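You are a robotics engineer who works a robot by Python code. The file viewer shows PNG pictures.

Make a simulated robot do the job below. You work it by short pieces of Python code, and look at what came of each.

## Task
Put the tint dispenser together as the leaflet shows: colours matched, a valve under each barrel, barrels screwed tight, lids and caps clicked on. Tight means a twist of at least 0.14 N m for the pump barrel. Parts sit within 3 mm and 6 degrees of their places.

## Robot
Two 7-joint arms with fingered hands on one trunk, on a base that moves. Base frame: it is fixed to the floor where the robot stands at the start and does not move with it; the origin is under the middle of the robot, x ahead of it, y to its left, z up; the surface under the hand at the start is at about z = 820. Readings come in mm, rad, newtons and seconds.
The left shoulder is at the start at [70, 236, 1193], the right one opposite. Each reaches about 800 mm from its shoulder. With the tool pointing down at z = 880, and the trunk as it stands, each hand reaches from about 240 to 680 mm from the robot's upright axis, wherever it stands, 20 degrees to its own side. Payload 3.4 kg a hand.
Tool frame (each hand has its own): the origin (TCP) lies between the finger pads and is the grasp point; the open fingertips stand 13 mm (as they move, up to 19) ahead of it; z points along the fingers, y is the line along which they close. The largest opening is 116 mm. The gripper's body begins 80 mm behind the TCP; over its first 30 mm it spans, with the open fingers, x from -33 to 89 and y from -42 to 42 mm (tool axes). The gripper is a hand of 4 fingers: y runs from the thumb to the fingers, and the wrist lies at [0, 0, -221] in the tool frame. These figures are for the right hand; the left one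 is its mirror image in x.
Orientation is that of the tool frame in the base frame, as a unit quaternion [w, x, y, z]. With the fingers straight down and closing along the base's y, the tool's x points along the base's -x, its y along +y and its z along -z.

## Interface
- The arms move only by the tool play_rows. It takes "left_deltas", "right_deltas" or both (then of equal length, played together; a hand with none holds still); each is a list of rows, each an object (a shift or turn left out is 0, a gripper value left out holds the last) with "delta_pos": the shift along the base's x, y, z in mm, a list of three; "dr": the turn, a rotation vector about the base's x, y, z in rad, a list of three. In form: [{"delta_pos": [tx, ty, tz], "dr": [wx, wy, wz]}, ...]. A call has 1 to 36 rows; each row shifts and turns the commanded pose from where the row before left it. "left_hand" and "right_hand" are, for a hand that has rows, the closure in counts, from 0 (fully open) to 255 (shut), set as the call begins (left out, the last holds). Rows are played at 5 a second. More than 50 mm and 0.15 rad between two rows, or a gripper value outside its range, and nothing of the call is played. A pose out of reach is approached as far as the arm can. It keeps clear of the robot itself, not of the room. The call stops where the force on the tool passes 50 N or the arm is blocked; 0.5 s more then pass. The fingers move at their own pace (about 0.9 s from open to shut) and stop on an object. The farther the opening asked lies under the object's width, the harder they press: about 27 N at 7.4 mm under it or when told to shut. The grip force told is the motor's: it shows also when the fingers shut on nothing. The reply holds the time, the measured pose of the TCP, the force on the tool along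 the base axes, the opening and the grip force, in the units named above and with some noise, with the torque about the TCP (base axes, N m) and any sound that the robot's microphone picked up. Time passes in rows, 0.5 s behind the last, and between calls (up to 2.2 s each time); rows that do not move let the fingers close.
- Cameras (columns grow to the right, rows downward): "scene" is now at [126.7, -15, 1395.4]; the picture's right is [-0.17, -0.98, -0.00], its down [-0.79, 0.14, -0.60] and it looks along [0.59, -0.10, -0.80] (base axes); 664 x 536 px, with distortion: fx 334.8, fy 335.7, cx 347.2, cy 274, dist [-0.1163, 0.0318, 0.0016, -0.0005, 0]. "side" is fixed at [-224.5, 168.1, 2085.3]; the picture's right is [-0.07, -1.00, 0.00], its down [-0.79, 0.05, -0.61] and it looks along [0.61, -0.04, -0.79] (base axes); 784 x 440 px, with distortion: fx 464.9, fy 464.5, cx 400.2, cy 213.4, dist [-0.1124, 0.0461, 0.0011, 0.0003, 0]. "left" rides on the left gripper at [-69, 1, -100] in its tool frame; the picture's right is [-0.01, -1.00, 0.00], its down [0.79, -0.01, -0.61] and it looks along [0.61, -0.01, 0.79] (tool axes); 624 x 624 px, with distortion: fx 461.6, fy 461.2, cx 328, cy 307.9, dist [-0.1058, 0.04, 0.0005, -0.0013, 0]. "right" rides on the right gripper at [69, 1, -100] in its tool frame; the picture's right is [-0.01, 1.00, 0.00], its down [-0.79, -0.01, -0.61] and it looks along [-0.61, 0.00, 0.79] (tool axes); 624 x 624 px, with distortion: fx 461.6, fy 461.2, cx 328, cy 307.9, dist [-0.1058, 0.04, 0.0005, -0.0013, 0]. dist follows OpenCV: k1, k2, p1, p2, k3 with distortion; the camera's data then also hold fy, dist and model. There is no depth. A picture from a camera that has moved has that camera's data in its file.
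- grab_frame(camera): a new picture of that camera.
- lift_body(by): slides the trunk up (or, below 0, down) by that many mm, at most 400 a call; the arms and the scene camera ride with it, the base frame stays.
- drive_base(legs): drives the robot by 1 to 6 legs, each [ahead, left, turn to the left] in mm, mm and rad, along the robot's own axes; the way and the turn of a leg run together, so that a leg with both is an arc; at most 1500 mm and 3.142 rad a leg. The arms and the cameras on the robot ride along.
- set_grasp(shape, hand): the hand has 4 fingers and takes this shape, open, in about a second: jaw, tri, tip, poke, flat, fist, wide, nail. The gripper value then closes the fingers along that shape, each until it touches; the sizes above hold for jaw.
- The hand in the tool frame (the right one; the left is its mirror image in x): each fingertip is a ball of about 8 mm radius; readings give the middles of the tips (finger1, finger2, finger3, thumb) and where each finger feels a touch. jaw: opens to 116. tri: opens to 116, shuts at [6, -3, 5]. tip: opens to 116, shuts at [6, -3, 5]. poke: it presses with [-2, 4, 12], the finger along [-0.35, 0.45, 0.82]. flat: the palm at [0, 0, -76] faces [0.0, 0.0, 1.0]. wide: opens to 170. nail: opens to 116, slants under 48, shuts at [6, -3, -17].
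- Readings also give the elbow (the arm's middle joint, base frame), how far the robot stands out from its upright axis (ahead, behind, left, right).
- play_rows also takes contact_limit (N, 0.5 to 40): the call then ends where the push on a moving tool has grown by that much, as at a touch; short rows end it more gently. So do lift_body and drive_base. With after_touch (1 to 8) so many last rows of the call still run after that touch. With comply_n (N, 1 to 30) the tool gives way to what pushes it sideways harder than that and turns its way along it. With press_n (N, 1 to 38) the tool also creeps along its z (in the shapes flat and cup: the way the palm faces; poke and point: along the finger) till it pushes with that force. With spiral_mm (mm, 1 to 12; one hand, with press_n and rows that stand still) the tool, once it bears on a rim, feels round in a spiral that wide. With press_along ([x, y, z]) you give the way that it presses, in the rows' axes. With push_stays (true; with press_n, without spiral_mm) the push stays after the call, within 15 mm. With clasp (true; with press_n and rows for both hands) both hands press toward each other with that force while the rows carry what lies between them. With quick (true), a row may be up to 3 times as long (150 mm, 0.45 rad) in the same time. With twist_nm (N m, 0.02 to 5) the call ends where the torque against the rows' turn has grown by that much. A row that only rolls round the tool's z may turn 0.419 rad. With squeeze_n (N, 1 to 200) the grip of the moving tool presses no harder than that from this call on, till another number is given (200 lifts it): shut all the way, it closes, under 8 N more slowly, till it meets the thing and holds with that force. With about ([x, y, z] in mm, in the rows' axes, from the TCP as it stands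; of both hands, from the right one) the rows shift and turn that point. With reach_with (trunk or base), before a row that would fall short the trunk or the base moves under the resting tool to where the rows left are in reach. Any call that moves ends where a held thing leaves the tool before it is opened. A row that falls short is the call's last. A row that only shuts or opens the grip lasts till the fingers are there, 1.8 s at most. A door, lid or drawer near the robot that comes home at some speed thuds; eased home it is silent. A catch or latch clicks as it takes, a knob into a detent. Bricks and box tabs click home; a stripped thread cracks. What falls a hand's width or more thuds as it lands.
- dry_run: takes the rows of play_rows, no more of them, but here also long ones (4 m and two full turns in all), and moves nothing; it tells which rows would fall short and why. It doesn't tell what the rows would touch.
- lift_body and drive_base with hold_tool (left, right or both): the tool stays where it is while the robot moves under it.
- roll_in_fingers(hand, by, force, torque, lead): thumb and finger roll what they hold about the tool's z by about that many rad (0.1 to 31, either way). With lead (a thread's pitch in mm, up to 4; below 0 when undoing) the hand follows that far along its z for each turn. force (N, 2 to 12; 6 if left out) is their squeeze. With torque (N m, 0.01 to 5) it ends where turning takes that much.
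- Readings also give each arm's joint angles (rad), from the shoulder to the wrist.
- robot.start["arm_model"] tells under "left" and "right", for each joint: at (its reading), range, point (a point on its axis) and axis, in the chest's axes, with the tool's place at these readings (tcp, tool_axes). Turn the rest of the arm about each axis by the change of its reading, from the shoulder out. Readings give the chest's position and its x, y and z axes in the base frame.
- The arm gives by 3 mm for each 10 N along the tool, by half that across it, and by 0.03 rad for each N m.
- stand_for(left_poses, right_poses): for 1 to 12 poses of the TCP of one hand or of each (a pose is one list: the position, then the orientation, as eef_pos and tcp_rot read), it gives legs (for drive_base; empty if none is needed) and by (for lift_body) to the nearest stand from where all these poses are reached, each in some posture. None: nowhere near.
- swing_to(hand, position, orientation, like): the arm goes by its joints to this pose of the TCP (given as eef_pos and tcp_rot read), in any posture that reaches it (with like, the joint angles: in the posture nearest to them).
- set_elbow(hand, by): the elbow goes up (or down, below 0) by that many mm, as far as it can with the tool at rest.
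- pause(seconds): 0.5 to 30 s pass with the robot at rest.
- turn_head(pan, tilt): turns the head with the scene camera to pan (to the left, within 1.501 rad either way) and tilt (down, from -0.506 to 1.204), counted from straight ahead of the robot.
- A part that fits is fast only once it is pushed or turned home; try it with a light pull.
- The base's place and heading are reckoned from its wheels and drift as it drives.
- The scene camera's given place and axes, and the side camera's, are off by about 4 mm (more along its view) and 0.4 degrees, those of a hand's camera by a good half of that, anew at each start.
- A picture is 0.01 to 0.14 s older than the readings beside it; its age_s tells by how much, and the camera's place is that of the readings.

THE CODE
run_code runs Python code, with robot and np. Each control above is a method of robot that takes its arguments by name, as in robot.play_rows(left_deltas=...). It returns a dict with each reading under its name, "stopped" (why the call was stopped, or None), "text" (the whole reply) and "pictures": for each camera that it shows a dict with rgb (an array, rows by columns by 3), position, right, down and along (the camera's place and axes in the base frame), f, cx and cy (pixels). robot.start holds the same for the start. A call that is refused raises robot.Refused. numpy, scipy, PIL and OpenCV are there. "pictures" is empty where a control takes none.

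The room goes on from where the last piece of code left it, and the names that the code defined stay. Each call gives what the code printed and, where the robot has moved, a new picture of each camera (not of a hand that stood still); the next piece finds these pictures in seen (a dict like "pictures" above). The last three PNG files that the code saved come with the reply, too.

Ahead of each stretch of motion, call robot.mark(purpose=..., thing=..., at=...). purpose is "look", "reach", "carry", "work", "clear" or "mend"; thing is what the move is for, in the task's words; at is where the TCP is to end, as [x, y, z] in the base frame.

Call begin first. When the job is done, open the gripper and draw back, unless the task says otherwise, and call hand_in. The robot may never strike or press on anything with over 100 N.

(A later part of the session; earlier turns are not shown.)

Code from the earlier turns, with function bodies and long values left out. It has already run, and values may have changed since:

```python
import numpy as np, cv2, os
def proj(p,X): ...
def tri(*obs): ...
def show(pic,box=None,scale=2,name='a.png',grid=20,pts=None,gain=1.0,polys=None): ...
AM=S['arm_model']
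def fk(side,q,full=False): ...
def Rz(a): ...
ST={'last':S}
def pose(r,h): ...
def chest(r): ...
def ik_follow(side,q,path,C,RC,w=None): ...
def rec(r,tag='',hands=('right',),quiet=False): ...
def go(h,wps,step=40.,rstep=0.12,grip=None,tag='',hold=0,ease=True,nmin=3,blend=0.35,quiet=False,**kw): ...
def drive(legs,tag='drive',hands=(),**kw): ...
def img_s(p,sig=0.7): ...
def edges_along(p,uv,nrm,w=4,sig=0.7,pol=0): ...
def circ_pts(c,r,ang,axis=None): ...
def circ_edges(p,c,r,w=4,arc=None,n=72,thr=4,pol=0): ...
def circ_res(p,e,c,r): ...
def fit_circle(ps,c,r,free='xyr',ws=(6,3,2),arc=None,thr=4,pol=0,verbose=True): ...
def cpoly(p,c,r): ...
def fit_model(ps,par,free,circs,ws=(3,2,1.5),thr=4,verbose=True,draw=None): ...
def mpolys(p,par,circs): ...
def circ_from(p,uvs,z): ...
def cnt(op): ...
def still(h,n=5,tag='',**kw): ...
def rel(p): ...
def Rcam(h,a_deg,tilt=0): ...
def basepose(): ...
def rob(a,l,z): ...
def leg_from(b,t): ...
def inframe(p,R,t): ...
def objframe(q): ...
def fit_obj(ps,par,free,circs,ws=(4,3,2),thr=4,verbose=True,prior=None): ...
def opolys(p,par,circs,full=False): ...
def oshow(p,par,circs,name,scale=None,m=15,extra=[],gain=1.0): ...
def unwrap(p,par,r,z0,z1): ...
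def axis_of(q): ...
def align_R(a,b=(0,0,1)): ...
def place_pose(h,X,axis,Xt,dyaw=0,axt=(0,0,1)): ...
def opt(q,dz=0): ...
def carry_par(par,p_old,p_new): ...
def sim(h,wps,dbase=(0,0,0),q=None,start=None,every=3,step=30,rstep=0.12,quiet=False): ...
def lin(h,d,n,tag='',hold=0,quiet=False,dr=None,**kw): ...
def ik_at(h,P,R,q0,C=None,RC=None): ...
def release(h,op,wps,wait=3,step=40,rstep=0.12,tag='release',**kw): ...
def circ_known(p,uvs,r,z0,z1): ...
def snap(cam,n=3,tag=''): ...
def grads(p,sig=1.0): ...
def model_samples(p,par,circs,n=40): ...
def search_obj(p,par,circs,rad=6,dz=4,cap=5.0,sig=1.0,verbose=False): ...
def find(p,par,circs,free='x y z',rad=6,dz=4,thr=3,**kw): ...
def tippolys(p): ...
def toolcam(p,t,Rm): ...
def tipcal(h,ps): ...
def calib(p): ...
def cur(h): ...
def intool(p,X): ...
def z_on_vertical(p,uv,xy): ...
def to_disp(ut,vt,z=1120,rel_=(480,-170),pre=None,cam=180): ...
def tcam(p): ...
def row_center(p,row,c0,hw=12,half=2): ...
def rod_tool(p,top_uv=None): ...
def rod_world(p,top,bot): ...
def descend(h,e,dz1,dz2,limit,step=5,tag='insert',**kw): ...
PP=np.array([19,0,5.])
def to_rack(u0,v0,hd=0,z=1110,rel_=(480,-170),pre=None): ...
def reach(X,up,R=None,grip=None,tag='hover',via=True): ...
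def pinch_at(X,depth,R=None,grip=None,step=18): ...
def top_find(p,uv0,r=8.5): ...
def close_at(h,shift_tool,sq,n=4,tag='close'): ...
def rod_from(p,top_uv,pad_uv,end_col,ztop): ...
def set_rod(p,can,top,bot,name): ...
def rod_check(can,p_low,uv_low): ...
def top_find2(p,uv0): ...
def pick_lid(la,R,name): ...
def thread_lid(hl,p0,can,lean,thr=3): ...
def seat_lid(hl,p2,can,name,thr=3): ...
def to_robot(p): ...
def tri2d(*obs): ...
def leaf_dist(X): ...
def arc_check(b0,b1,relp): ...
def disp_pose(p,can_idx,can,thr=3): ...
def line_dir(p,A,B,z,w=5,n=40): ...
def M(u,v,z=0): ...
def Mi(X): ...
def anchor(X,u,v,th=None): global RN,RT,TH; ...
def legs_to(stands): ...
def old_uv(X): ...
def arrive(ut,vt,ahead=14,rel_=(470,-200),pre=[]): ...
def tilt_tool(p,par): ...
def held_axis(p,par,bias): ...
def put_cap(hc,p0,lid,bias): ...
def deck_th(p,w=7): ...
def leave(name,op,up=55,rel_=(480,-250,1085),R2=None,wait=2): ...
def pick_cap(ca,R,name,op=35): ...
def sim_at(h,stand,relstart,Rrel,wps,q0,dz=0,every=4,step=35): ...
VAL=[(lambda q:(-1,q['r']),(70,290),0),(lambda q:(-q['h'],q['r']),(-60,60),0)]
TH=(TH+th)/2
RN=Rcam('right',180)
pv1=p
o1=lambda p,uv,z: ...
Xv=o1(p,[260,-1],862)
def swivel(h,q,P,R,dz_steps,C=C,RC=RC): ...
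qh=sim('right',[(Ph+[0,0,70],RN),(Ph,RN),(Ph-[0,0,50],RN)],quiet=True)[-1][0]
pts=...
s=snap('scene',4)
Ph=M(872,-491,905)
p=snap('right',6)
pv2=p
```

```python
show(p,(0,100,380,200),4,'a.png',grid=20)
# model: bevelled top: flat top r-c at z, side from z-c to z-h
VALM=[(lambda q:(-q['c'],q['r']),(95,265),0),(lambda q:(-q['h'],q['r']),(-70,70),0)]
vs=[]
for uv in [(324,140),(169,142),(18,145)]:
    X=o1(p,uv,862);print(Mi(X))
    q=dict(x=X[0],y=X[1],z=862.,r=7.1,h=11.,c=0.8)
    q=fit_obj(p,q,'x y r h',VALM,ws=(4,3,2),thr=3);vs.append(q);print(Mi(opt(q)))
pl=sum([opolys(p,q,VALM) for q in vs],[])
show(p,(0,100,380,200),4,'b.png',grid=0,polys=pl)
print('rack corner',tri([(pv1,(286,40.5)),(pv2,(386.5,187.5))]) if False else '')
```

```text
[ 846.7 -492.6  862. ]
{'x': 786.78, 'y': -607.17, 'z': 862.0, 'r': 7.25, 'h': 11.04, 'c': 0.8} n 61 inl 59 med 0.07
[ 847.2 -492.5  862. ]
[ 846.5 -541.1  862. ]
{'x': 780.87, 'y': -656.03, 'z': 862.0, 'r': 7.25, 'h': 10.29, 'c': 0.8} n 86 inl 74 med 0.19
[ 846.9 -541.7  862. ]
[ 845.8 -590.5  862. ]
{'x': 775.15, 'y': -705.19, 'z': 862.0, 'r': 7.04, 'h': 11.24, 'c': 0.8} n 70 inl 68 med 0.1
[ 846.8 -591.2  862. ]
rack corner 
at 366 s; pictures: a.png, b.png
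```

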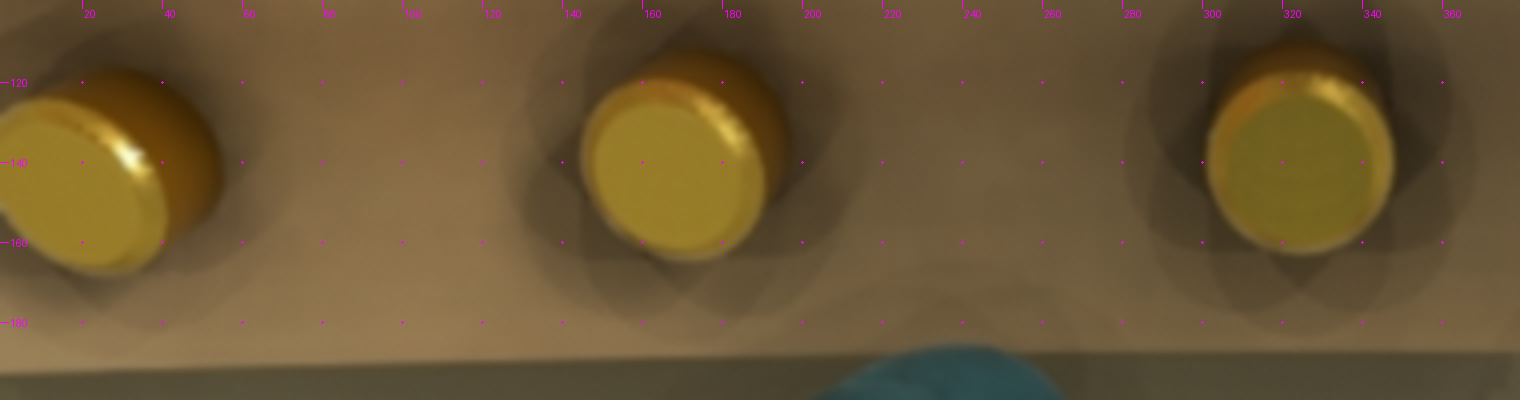

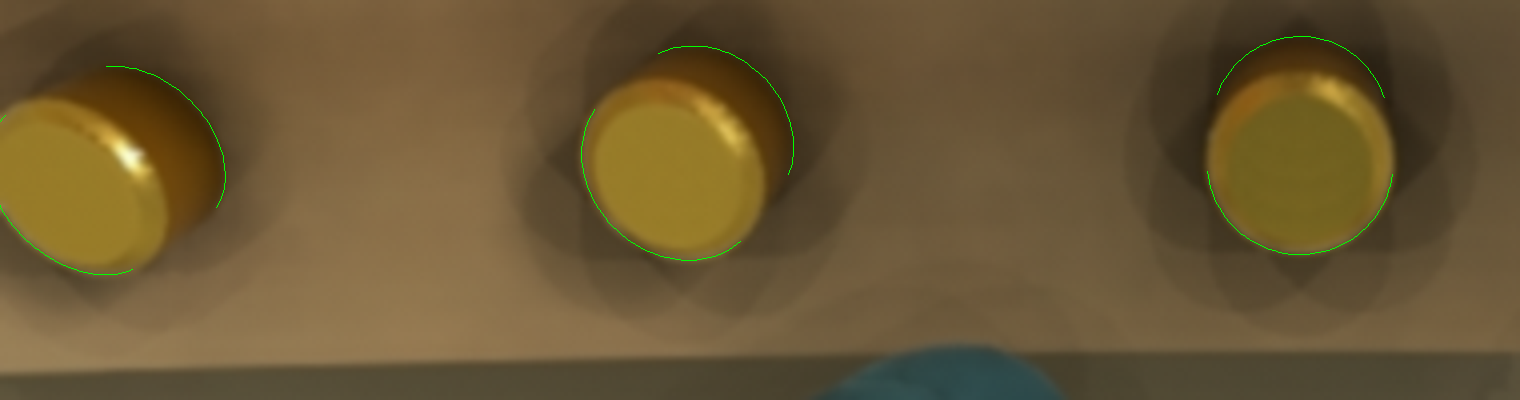

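```python
q=dict(vs[0]);q['z']=861.;q=fit_obj(p,q,'x y r h',VALM,ws=(3,2),thr=3);va=q
tg=opt(va)+[0,0,3]-RN@PP
robot.mark(purpose='reach',thing='valve 1',at=[float(x) for x in tg-[0,0,6]])
go('right',[(tg+[0,0,14],RN),(tg,RN)],step=15,tag='down')
p=snap('right',6);pv3=p
vb=find(p,va,VALM,free='x y',rad=4)
print('in tool',intool(p,opt(vb)))
for k in (1,2):
    q=dict(vs[k]);q['z']=861.;qa=fit_obj(pv2,q,'x y r h',VALM,ws=(3,2),thr=3,verbose=False)
    qb=find(p,qa,VALM,free='x y r',rad=4);print(Mi(opt(qa)),Mi(opt(qb)))
show(p,(100,130,450,330),4,'a.png',grid=0,polys=opolys(p,vb,VALM))
```

```text
{'x': 787.09, 'y': -607.21, 'z': 861.0, 'r': 7.3, 'h': 11.11, 'c': 0.8} n 61 inl 59 med 0.06
[down] t=367.9 stopped=None base=[215.8, -299.8, 0.25] chestz=1194.7
  right: pos=[804.8, -610.1, 869.2] z=[-0.0, -0.004, -1.0] yawT=179.7 F=[1.2, -0.5, 1.0] T=[0.03, -0.01, -0.01] open=28.4 grip=0.0 q=[1.192, 1.162, -1.377, 1.37, -1.689, 1.388, 2.143] elb=[523.9, -715.1, 1150.7]
   * right joints allow a turn about the tool's z of: [0.873, -5.061]
{'x': 786.66, 'y': -607.75, 'z': 861.0, 'r': 7.3, 'h': 11.11, 'c': 0.8} n 92 inl 74 med 0.42
in tool [18.1 -0.2  8.4]
{'x': 780.65, 'y': -656.88, 'z': 861.0, 'r': 7.28, 'h': 10.34, 'c': 0.8} n 80 inl 75 med 0.25
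[ 847.2 -542.   861. ] [ 846.8 -542.6  861. ]
{'x': 774.74, 'y': -706.57, 'z': 861.0, 'r': 7.37, 'h': 11.27, 'c': 0.8} n 27 inl 27 med 0.06
[ 847.1 -591.9  861. ] [ 846.6 -592.6  861. ]
at 368 s; pictures: scene, right, side, a.png
```

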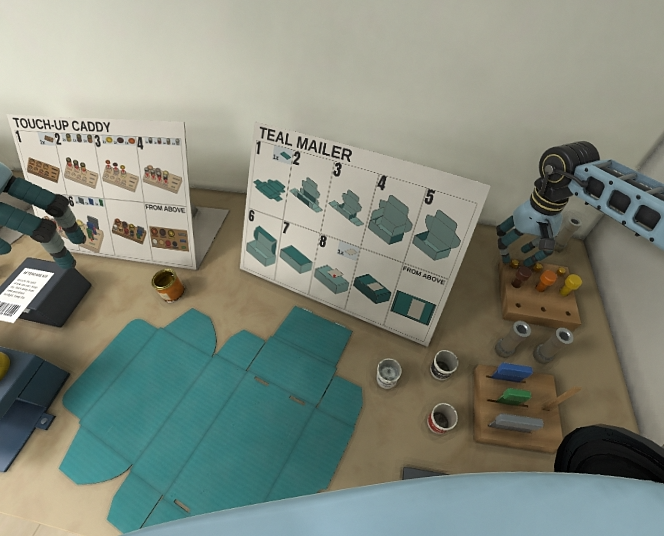

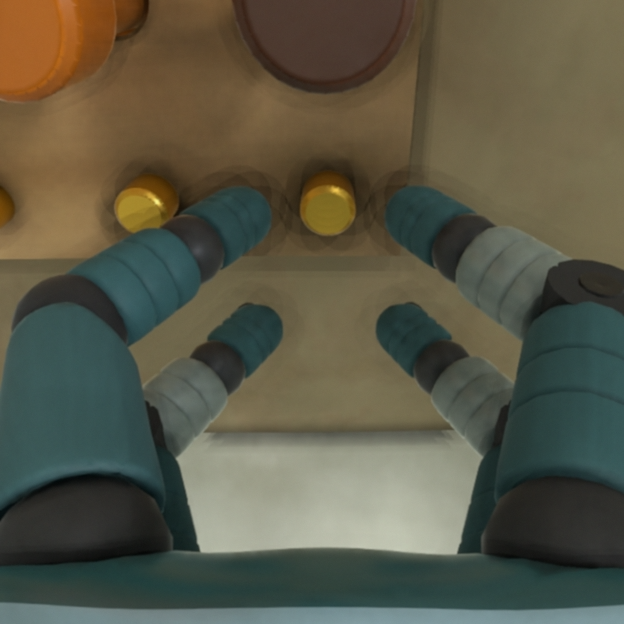

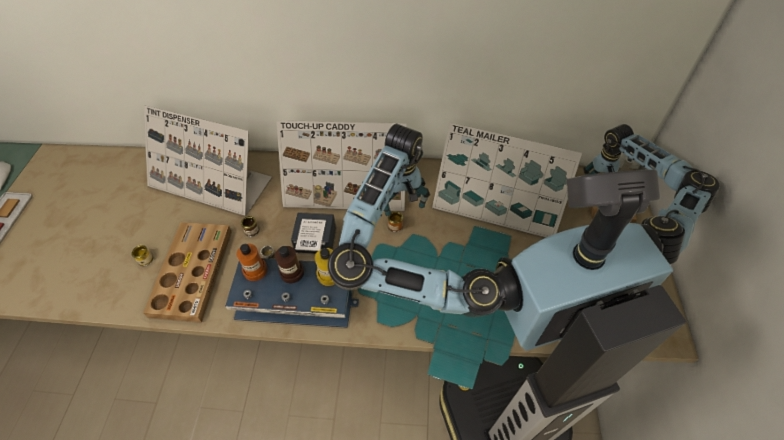

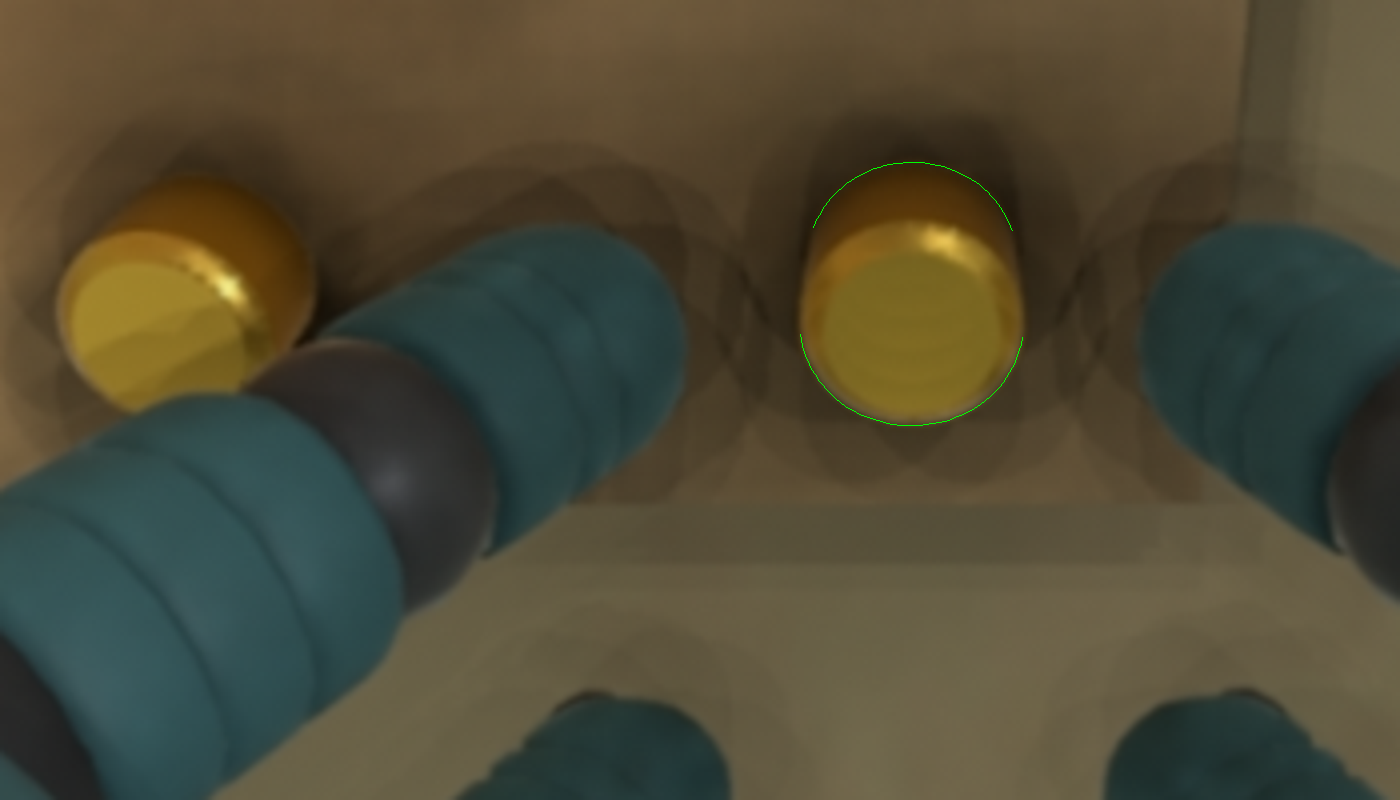

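```python
R=cur('right')[1];e=R@np.array([18.1-19.4,-0.2,0])
rows=[{'delta_pos':[float(e[0]),float(e[1]),-2.]}]+[{'delta_pos':[0,0,-1.4]}]*6
r=rec(robot.play_rows(right_deltas=rows,contact_limit=2),'touch')
print(r.get('right_touch'))
p=snap('right',6);pv4=p
vc=find(p,vb,VALM,free='x y',rad=4);print('in tool',intool(p,opt(vc)))
vc2=fit_obj(p,vc,'x y z',VALM);print('in tool',intool(p,opt(vc2)))
```

```text
[touch] t=369.9 stopped=stopped in row 7 (right hand): the force on the tool changed by as much as was asked; the commanded pose now lies on the row's line, as far along as the tool got base=[215.8, -299.8, 0.25] chestz=1194.6
  right: pos=[806.6, -609.0, 861.5] z=[-0.0, -0.004, -1.0] yawT=179.8 F=[-1.0, 0.1, 0.0] T=[0.01, 0.03, -0.01] open=28.3 grip=0.1 q=[1.182, 1.148, -1.381, 1.349, -1.693, 1.374, 2.135] elb=[524.4, -711.9, 1146.0]
   * right joints allow a turn about the tool's z of: [0.873, -5.061]
   * stopped in row 7 (right hand): the force on the tool changed by as much as was asked; the commanded pose now lies on the row's line, as far along as the tool got
None
{'x': 786.47, 'y': -607.17, 'z': 861.0, 'r': 7.3, 'h': 11.11, 'c': 0.8} n 96 inl 80 med 0.31
in tool [19.8  0.   0.9]
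{'x': 787.04, 'y': -607.23, 'z': 859.83, 'r': 7.3, 'h': 11.11, 'c': 0.8} n 93 inl 93 med 0.14
in tool [19.2  0.1  2.1]
at 370 s; pictures: scene, right, side
```

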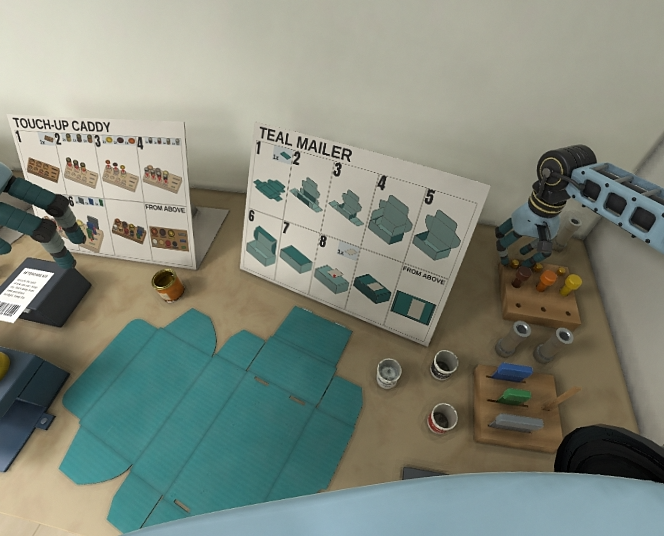

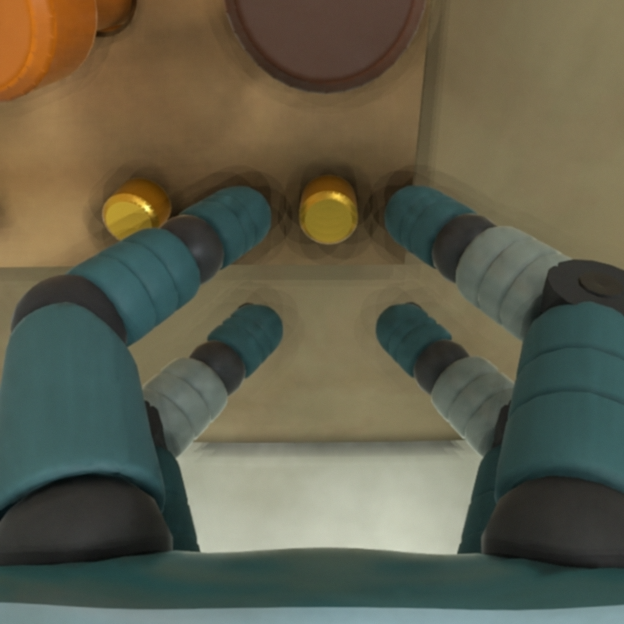

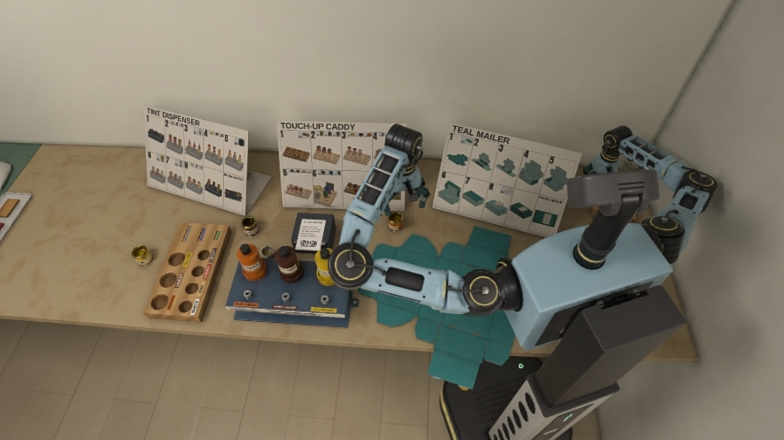

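```python
r=close_at('right',(0,0,0),8,n=5)
print(r.get('right_touch'),r.get('right_fingertips'))
p=snap('right',6);pv5=p
vd=find(p,vc2,[(VALM[0][0],(130,230),0),(VALM[1][0],(-55,55),0)],free='x y',rad=3);print('in tool',intool(p,opt(vd)))
show(p,(250,150,410,290),6,'a.png',grid=0,polys=opolys(p,vd,VALM))
```

```text
[close] t=371.7 stopped=None base=[215.8, -299.8, 0.25] chestz=1194.6
  right: pos=[806.5, -609.0, 861.6] z=[-0.0, -0.004, -1.0] yawT=179.8 F=[-0.3, 0.5, -0.3] T=[-0.04, 0.04, -0.01] open=7.3 grip=7.9 q=[1.18, 1.15, -1.381, 1.351, -1.693, 1.372, 2.135] elb=[524.4, -711.9, 1146.0]
   * left_mean force: [0.02, -0.06, -0.28]
   * right_mean force: [0.01, 0.06, 0.5]
   * right_touch: [[18.6, 7.4, 4.2], -, -, [19.0, -6.3, 3.7]]
   * right joints allow a turn about the tool's z of: [0.873, -5.061]
[[18.6, 7.4, 4.2], None, None, [19.0, -6.3, 3.7]] [[19.4, 13.2, 3.4], [-18.7, 5.6, 3.7], [-19.1, -6.4, 3.5], [19.1, -12.4, 4.2]]
{'x': 787.16, 'y': -606.86, 'z': 859.83, 'r': 7.3, 'h': 11.11, 'c': 0.8} n 92 inl 89 med 0.24
in tool [19.1  0.4  2.1]
at 372 s; pictures: scene, right, side, a.png
```

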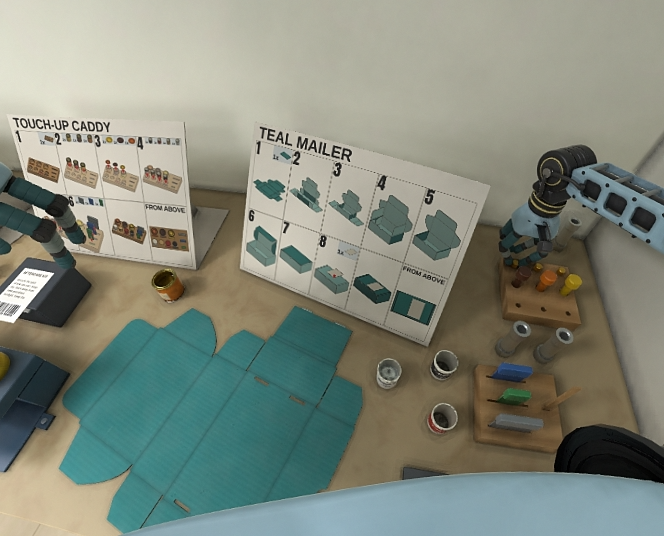

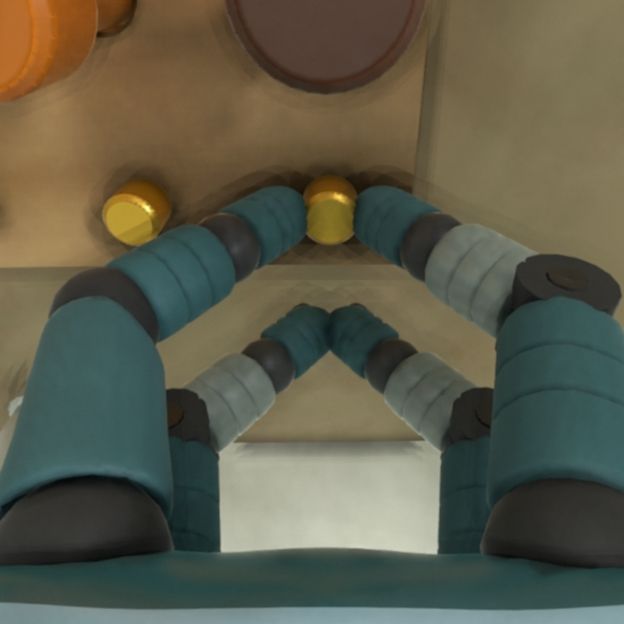

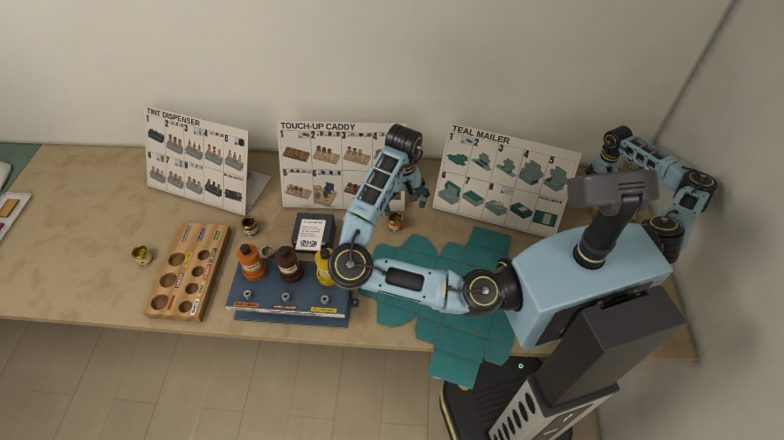

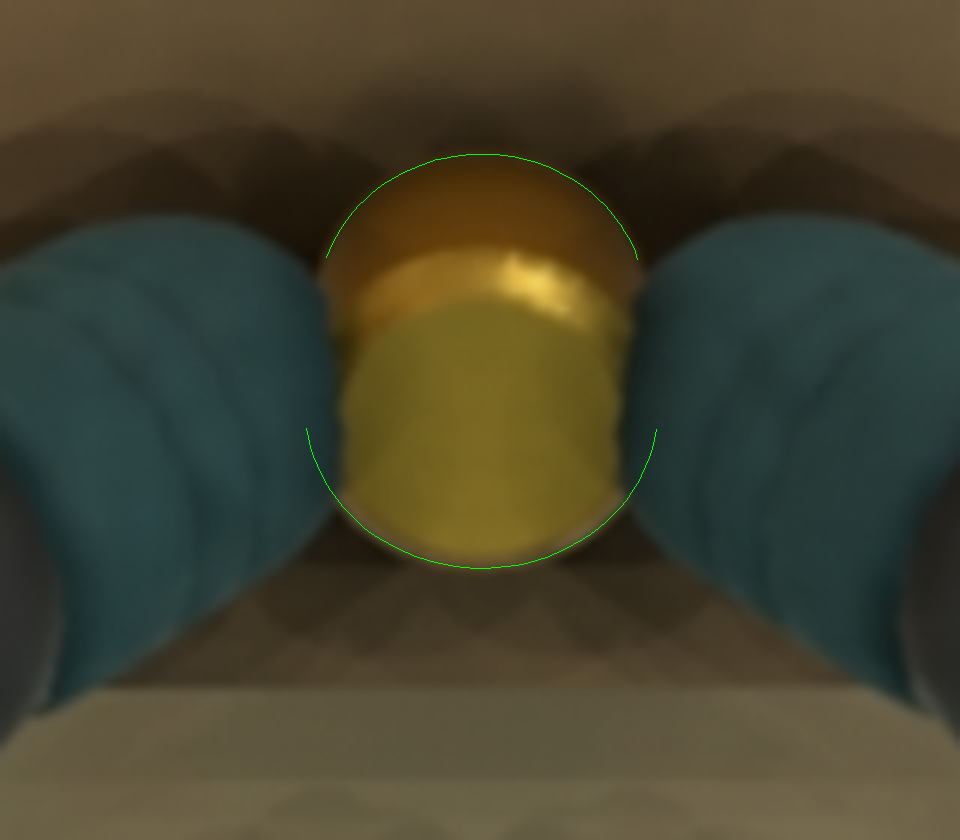

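```python
robot.mark(purpose='carry',thing='valve 1',at=[float(x) for x in M(347,605,940)])
r=rec(robot.play_rows(right_deltas=[{'delta_pos':[0,0,z]} for z in (4.,6.,8.,10.,12.,10.)]),'lift')
print(r.get('right_touch'))
p=snap('right',6);pv6=p
ve=carry_par(vd,pv5,p)
VALH=[(VALM[0][0],(135,225),0),(VALM[1][0],(-55,55),0)]
ve=find(p,ve,VALH,free='x y',rad=3);print('in tool',intool(p,opt(ve)))
show(p,(250,130,410,290),6,'a.png',grid=20,polys=opolys(p,ve,VALH))
s=snap('scene',5);show(s,(490,200,580,290),10,'b.png',grid=0)
```

```text
[lift] t=373.5 stopped=None base=[215.8, -299.8, 0.25] chestz=1194.6
  right: pos=[807.7, -609.6, 912.2] z=[0.002, -0.002, -1.0] yawT=179.8 F=[0.2, -0.5, -1.0] T=[-0.02, -0.03, 0.02] open=6.9 grip=7.7 q=[1.255, 1.187, -1.335, 1.407, -1.681, 1.492, 2.149] elb=[522.0, -717.5, 1159.0]
   * right_touch: [[19.2, 7.5, 5.0], -, -, [18.8, -6.9, 4.5]]
   * right joints allow a turn about the tool's z of: [0.873, -5.061]
[[19.2, 7.5, 5.0], None, None, [18.8, -6.9, 4.5]]
{'x': 787.88, 'y': -606.51, 'z': 910.24, 'r': 7.3, 'h': 11.11, 'c': 0.8, 'ax': -0.06, 'ay': -0.15} n 74 inl 48 med 0.36
in tool [19.6  0.6  2.1]
at 373 s; pictures: scene, right, side, a.png, b.png
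```

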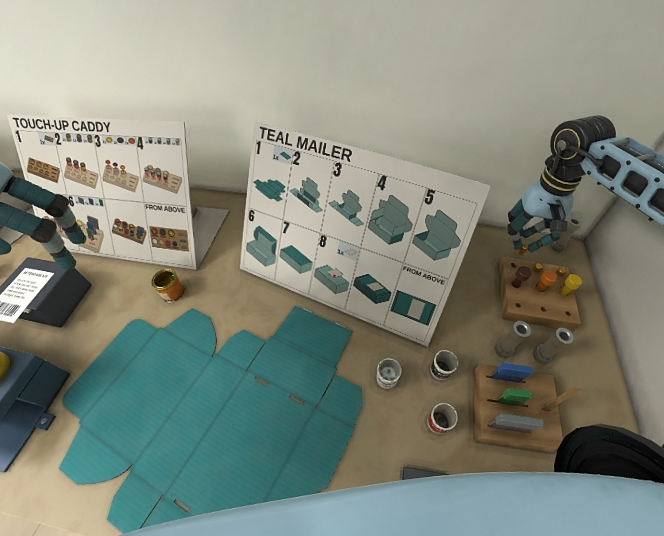

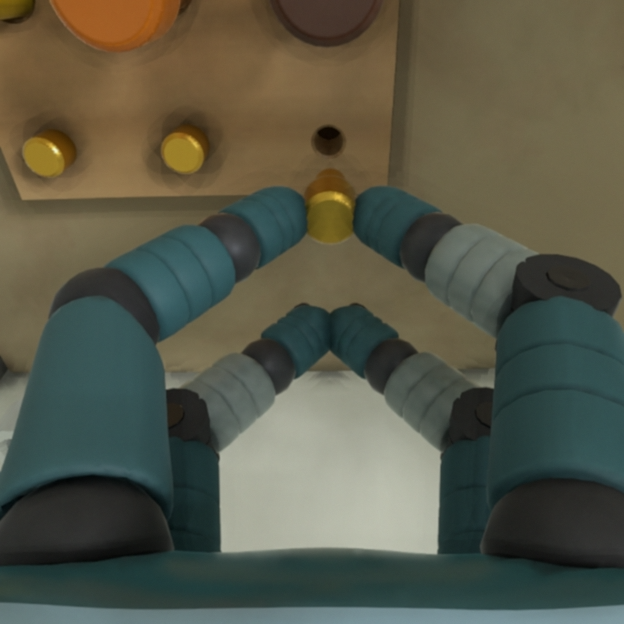

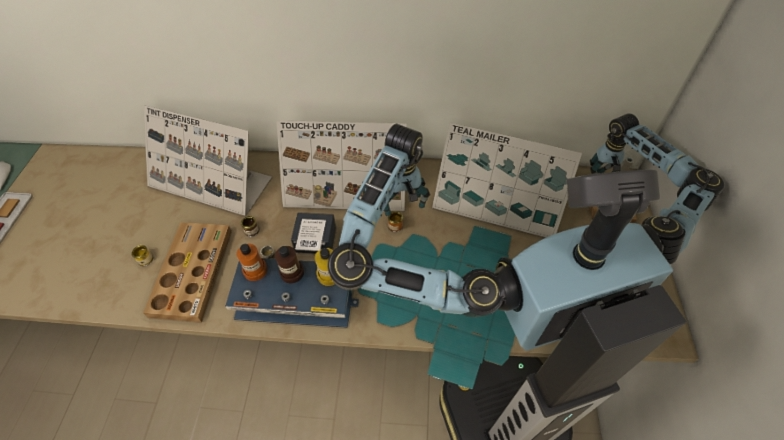

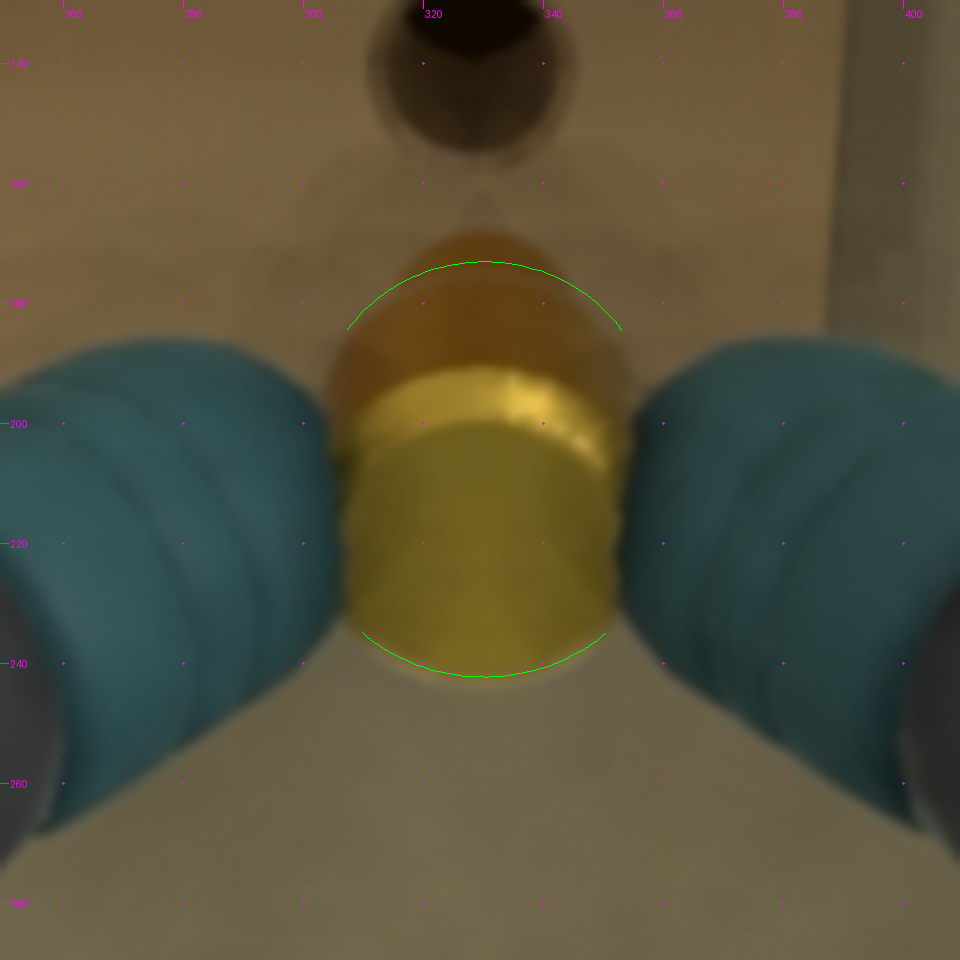

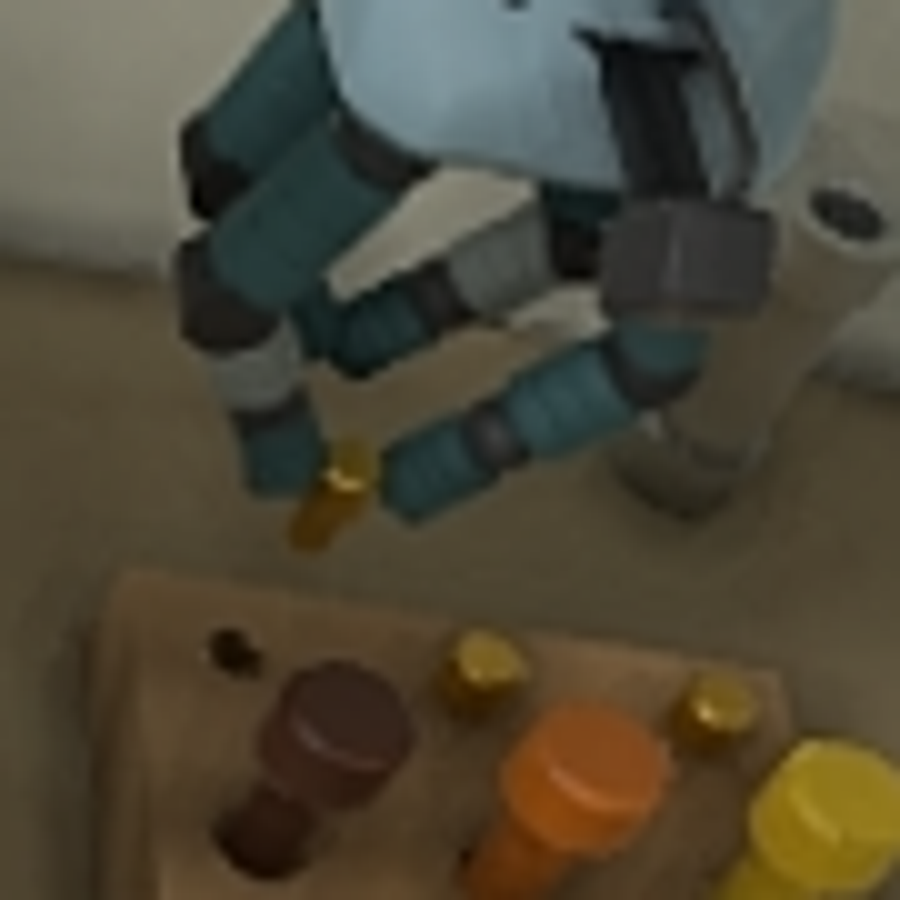

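```python
def Rtrav(): return Rz(basepose()[2]-TH)@RN
go('right',[(M(880,-470,1000),Rcam('right',188)),(rob(540,-400,1095),Rtrav())],step=40,tag='up')
print(ST['last'].get('right_touch'))
drive(legs_to([(90,-130,0.03),(-80,905,0)]),hands=('right',))
p=snap('right',5);pd1=p
print(Mi(cur('right')[0]))
s=snap('scene',4)
PORTS=[M(328,v,926) for v in (605,495,385)]
show(s,(330,200,664,440),4,'a.png',grid=20,pts=proj(s,np.array(PORTS+[M(411,v,1037) for v in (605,495,385)])))
```

```text
[up] t=375.4 stopped=None base=[215.8, -299.8, 0.25] chestz=1194.6
  right: pos=[836.4, -554.5, 1094.6] z=[-0.0, 0.002, -1.0] yawT=-159.0 F=[-0.7, -0.3, -0.8] T=[0.04, 0.03, 0.02] open=6.9 grip=3.6 q=[1.611, 0.93, -1.218, 1.19, -1.693, 1.934, 1.81] elb=[567.9, -661.9, 1213.1]
   * right_touch: [[20.1, 6.8, 4.5], -, -, [19.8, -7.1, 4.1]]
   * right joints allow a turn about the tool's z of: [1.222, -4.712]
[[20.1, 6.8, 4.5], None, None, [19.8, -7.1, 4.1]]
[drive] t=382.3 stopped=None base=[29.5, 905.7, -0.132] chestz=1194.9
  right: pos=[520.5, 441.5, 1094.7] z=[0.0, 0.004, -1.0] yawT=179.5 F=[0.2, 0.7, 0.6] T=[0.01, 0.01, 0.01] open=7.1 grip=3.2 q=[1.611, 0.93, -1.22, 1.19, -1.693, 1.934, 1.81] elb=[229.1, 438.4, 1214.9]
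   * right_touch: [[19.4, 6.7, 4.5], -, -, [19.3, -7.0, 4.7]]
[ 461.6  519.4 1094.3]
at 382 s; pictures: scene, right, left, side, a.png
```

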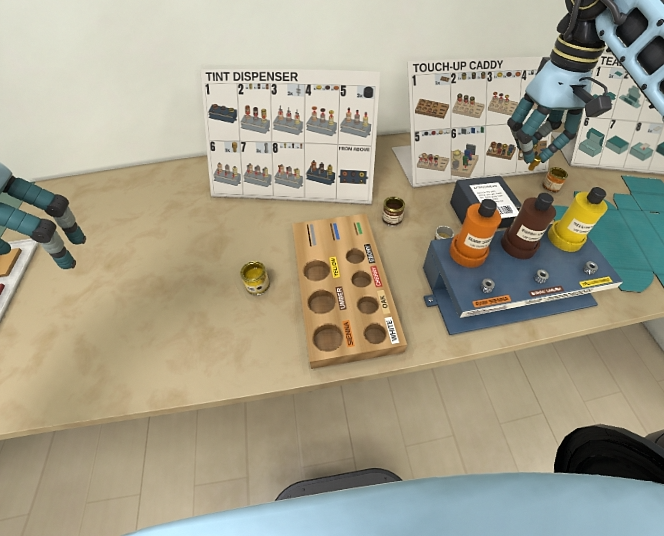

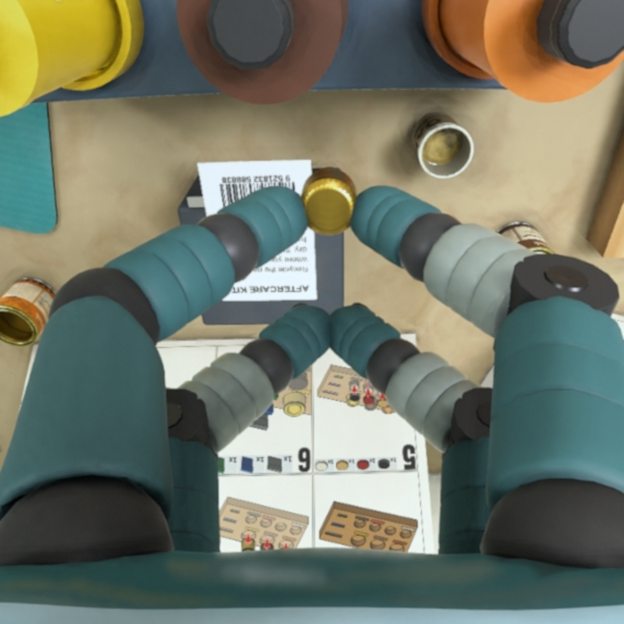

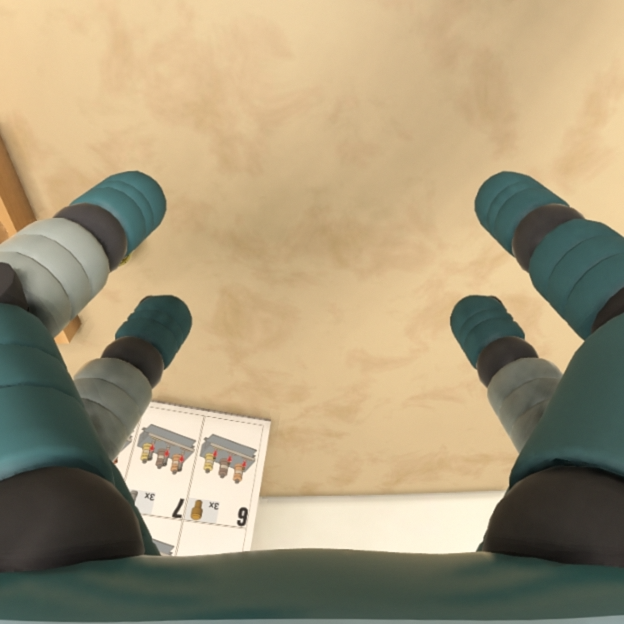

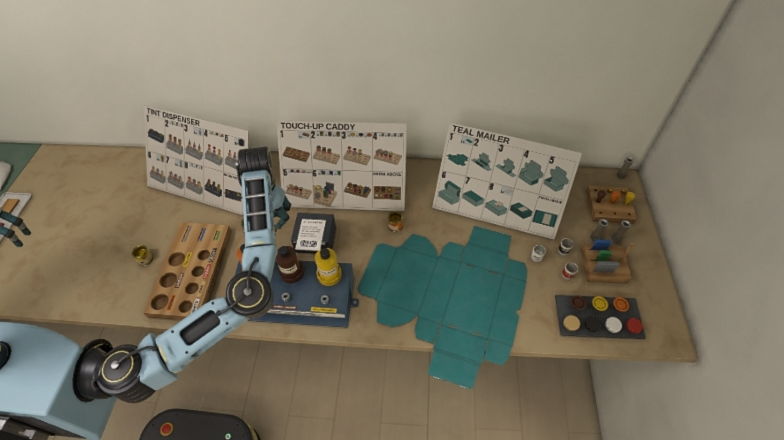

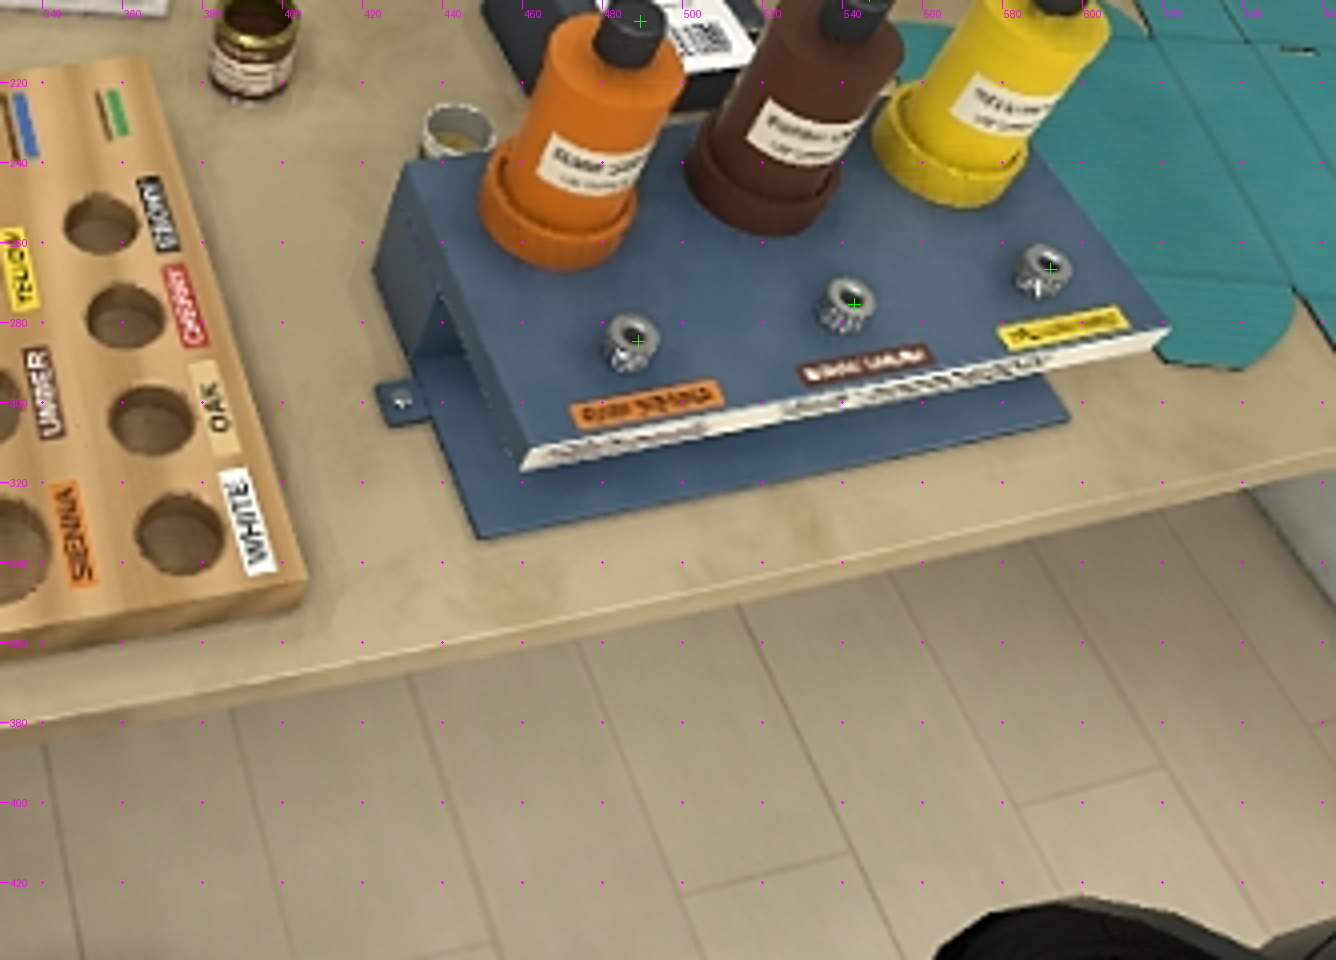

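```python
show(pd1,(280,150,380,260),8,'a.png',grid=20,gain=1.3)
show(pv6,(280,150,380,260),8,'b.png',grid=20,gain=1.3)
uv=proj(s,np.array([cur('right')[0]+cur('right')[1]@PP]))[0]
show(s,(uv[0]-25,uv[1]-25,uv[0]+25,uv[1]+25),16,'c.png',grid=0,gain=1.2)
print(ST['last']['text'])
```

```text
Traceback (most recent call last):
  File "code116", line 4, in <module>
    show(s,(uv[0]-25,uv[1]-25,uv[0]+25,uv[1]+25),16,'c.png',grid=0,gain=1.2)
            ~~^^^
IndexError: invalid index to scalar variable.
at 382 s; pictures: a.png, b.png
```

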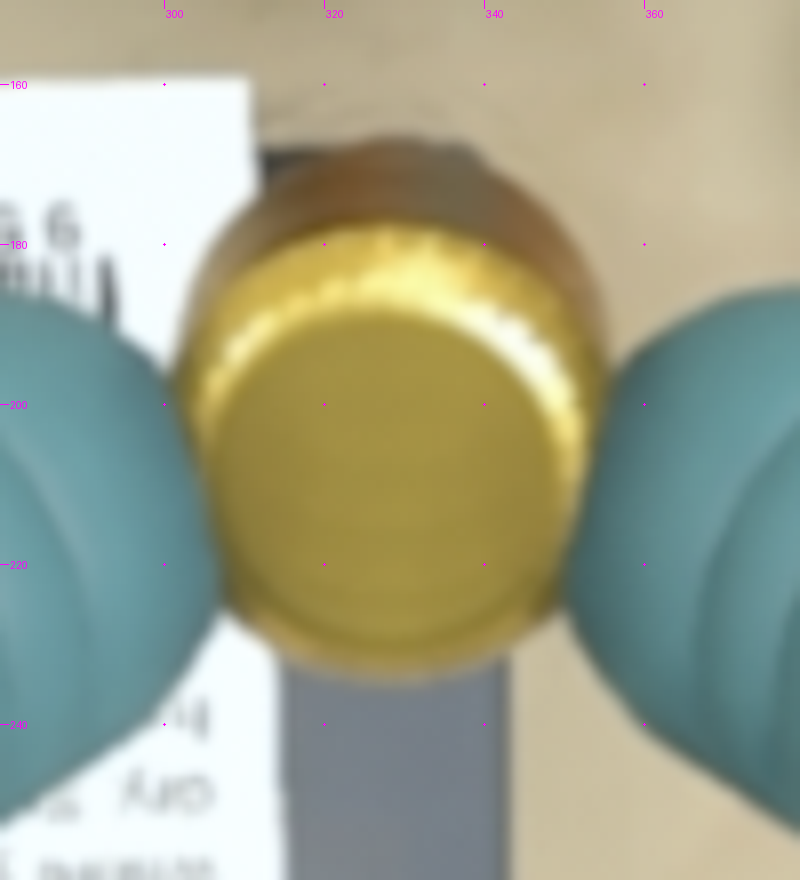

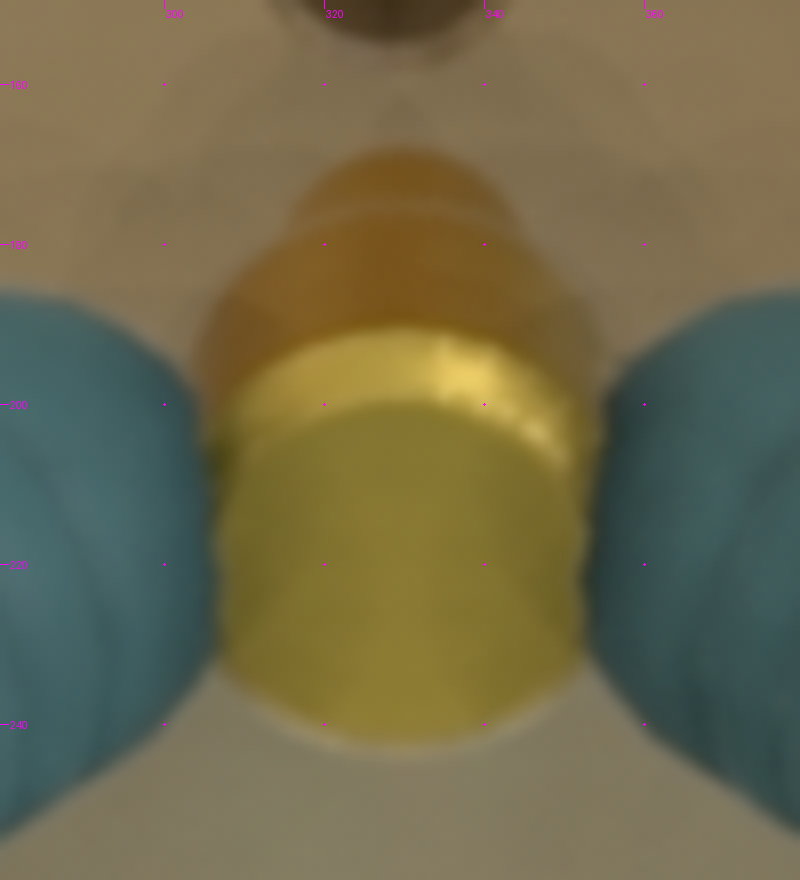

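```python
VF=[(lambda q:(0,q['rt']),(-75,75),0),(lambda q:(-q['c'],q['r']),(-60,60),0),(lambda q:(-q['c'],q['r']),(135,225),0),(lambda q:(-q['h'],q['r']),(-60,60),0)]
VF4=[(lambda q:(0,q['rt']),None,0),(lambda q:(-q['c'],q['r']),(-70,70),0),(lambda q:(-q['c'],q['r']),(110,250),0),(lambda q:(-q['h'],q['r']),(-60,60),0)]
q=dict(vc2);q.update(rt=5.9,c=1.4,ax=0.,ay=0.)
q=fit_obj(pv4,q,'x y rt c h r',VF4,ws=(2,1.5,1.2),thr=2);V0=dict(q);print(intool(pv4,opt(q)))
oshow(pv4,q,VF4,'a.png',gain=1.3)
q6=carry_par(q,pv4,pv6);q6=fit_obj(pv6,q6,'x y ax ay',VF,ws=(3,2,1.5),thr=2);print(intool(pv6,opt(q6)),tilt_tool(pv6,q6) if False else pv6['tool'][1].T@axis_of(q6))
oshow(pv6,q6,VF,'b.png',gain=1.3)
VG=[(lambda q:(0,q['rt']),None,0),(lambda q:(-q['c'],q['r']),(-60,60),0),(lambda q:(-q['c'],q['r']),(135,225),0),(lambda q:(-q['h'],q['r']),(-70,70),0)]
qd=carry_par(q6,pv6,pd1);R=pd1['tool'][1];d=R@[3.3,-0.3,0];qd['x']+=d[0];qd['y']+=d[1];qd['ax']=10*R[0,0];qd['ay']=10*R[1,0]
qd=fit_obj(pd1,qd,'x y z ax ay',VG,ws=(3,2,1.5),thr=3);print(intool(pd1,opt(qd)),R.T@axis_of(qd))
oshow(pd1,qd,VG,'c.png',gain=1.1)
```

```text
{'x': 787.26, 'y': -607.28, 'z': 859.83, 'r': 7.38, 'h': 11.43, 'c': 1.33, 'rt': 5.86, 'ax': 0.0, 'ay': 0.0} n 170 inl 165 med 0.17
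[19.   0.   2.1]
{'x': 788.53, 'y': -606.84, 'z': 910.31, 'r': 7.38, 'h': 11.43, 'c': 1.33, 'rt': 5.86, 'ax': 7.13, 'ay': 6.28} n 148 inl 112 med 0.28
[19.   0.3  2.1] [-0.1  0.1 -1. ]
{'x': 498.41, 'y': 444.89, 'z': 1090.22, 'r': 7.38, 'h': 11.43, 'c': 1.33, 'rt': 5.86, 'ax': -8.84, 'ay': 0.58} n 152 inl 116 med 0.37
[21.2  0.1  4. ] [ 0.1 -0.  -1. ]
at 382 s; pictures: a.png, b.png, c.png
```

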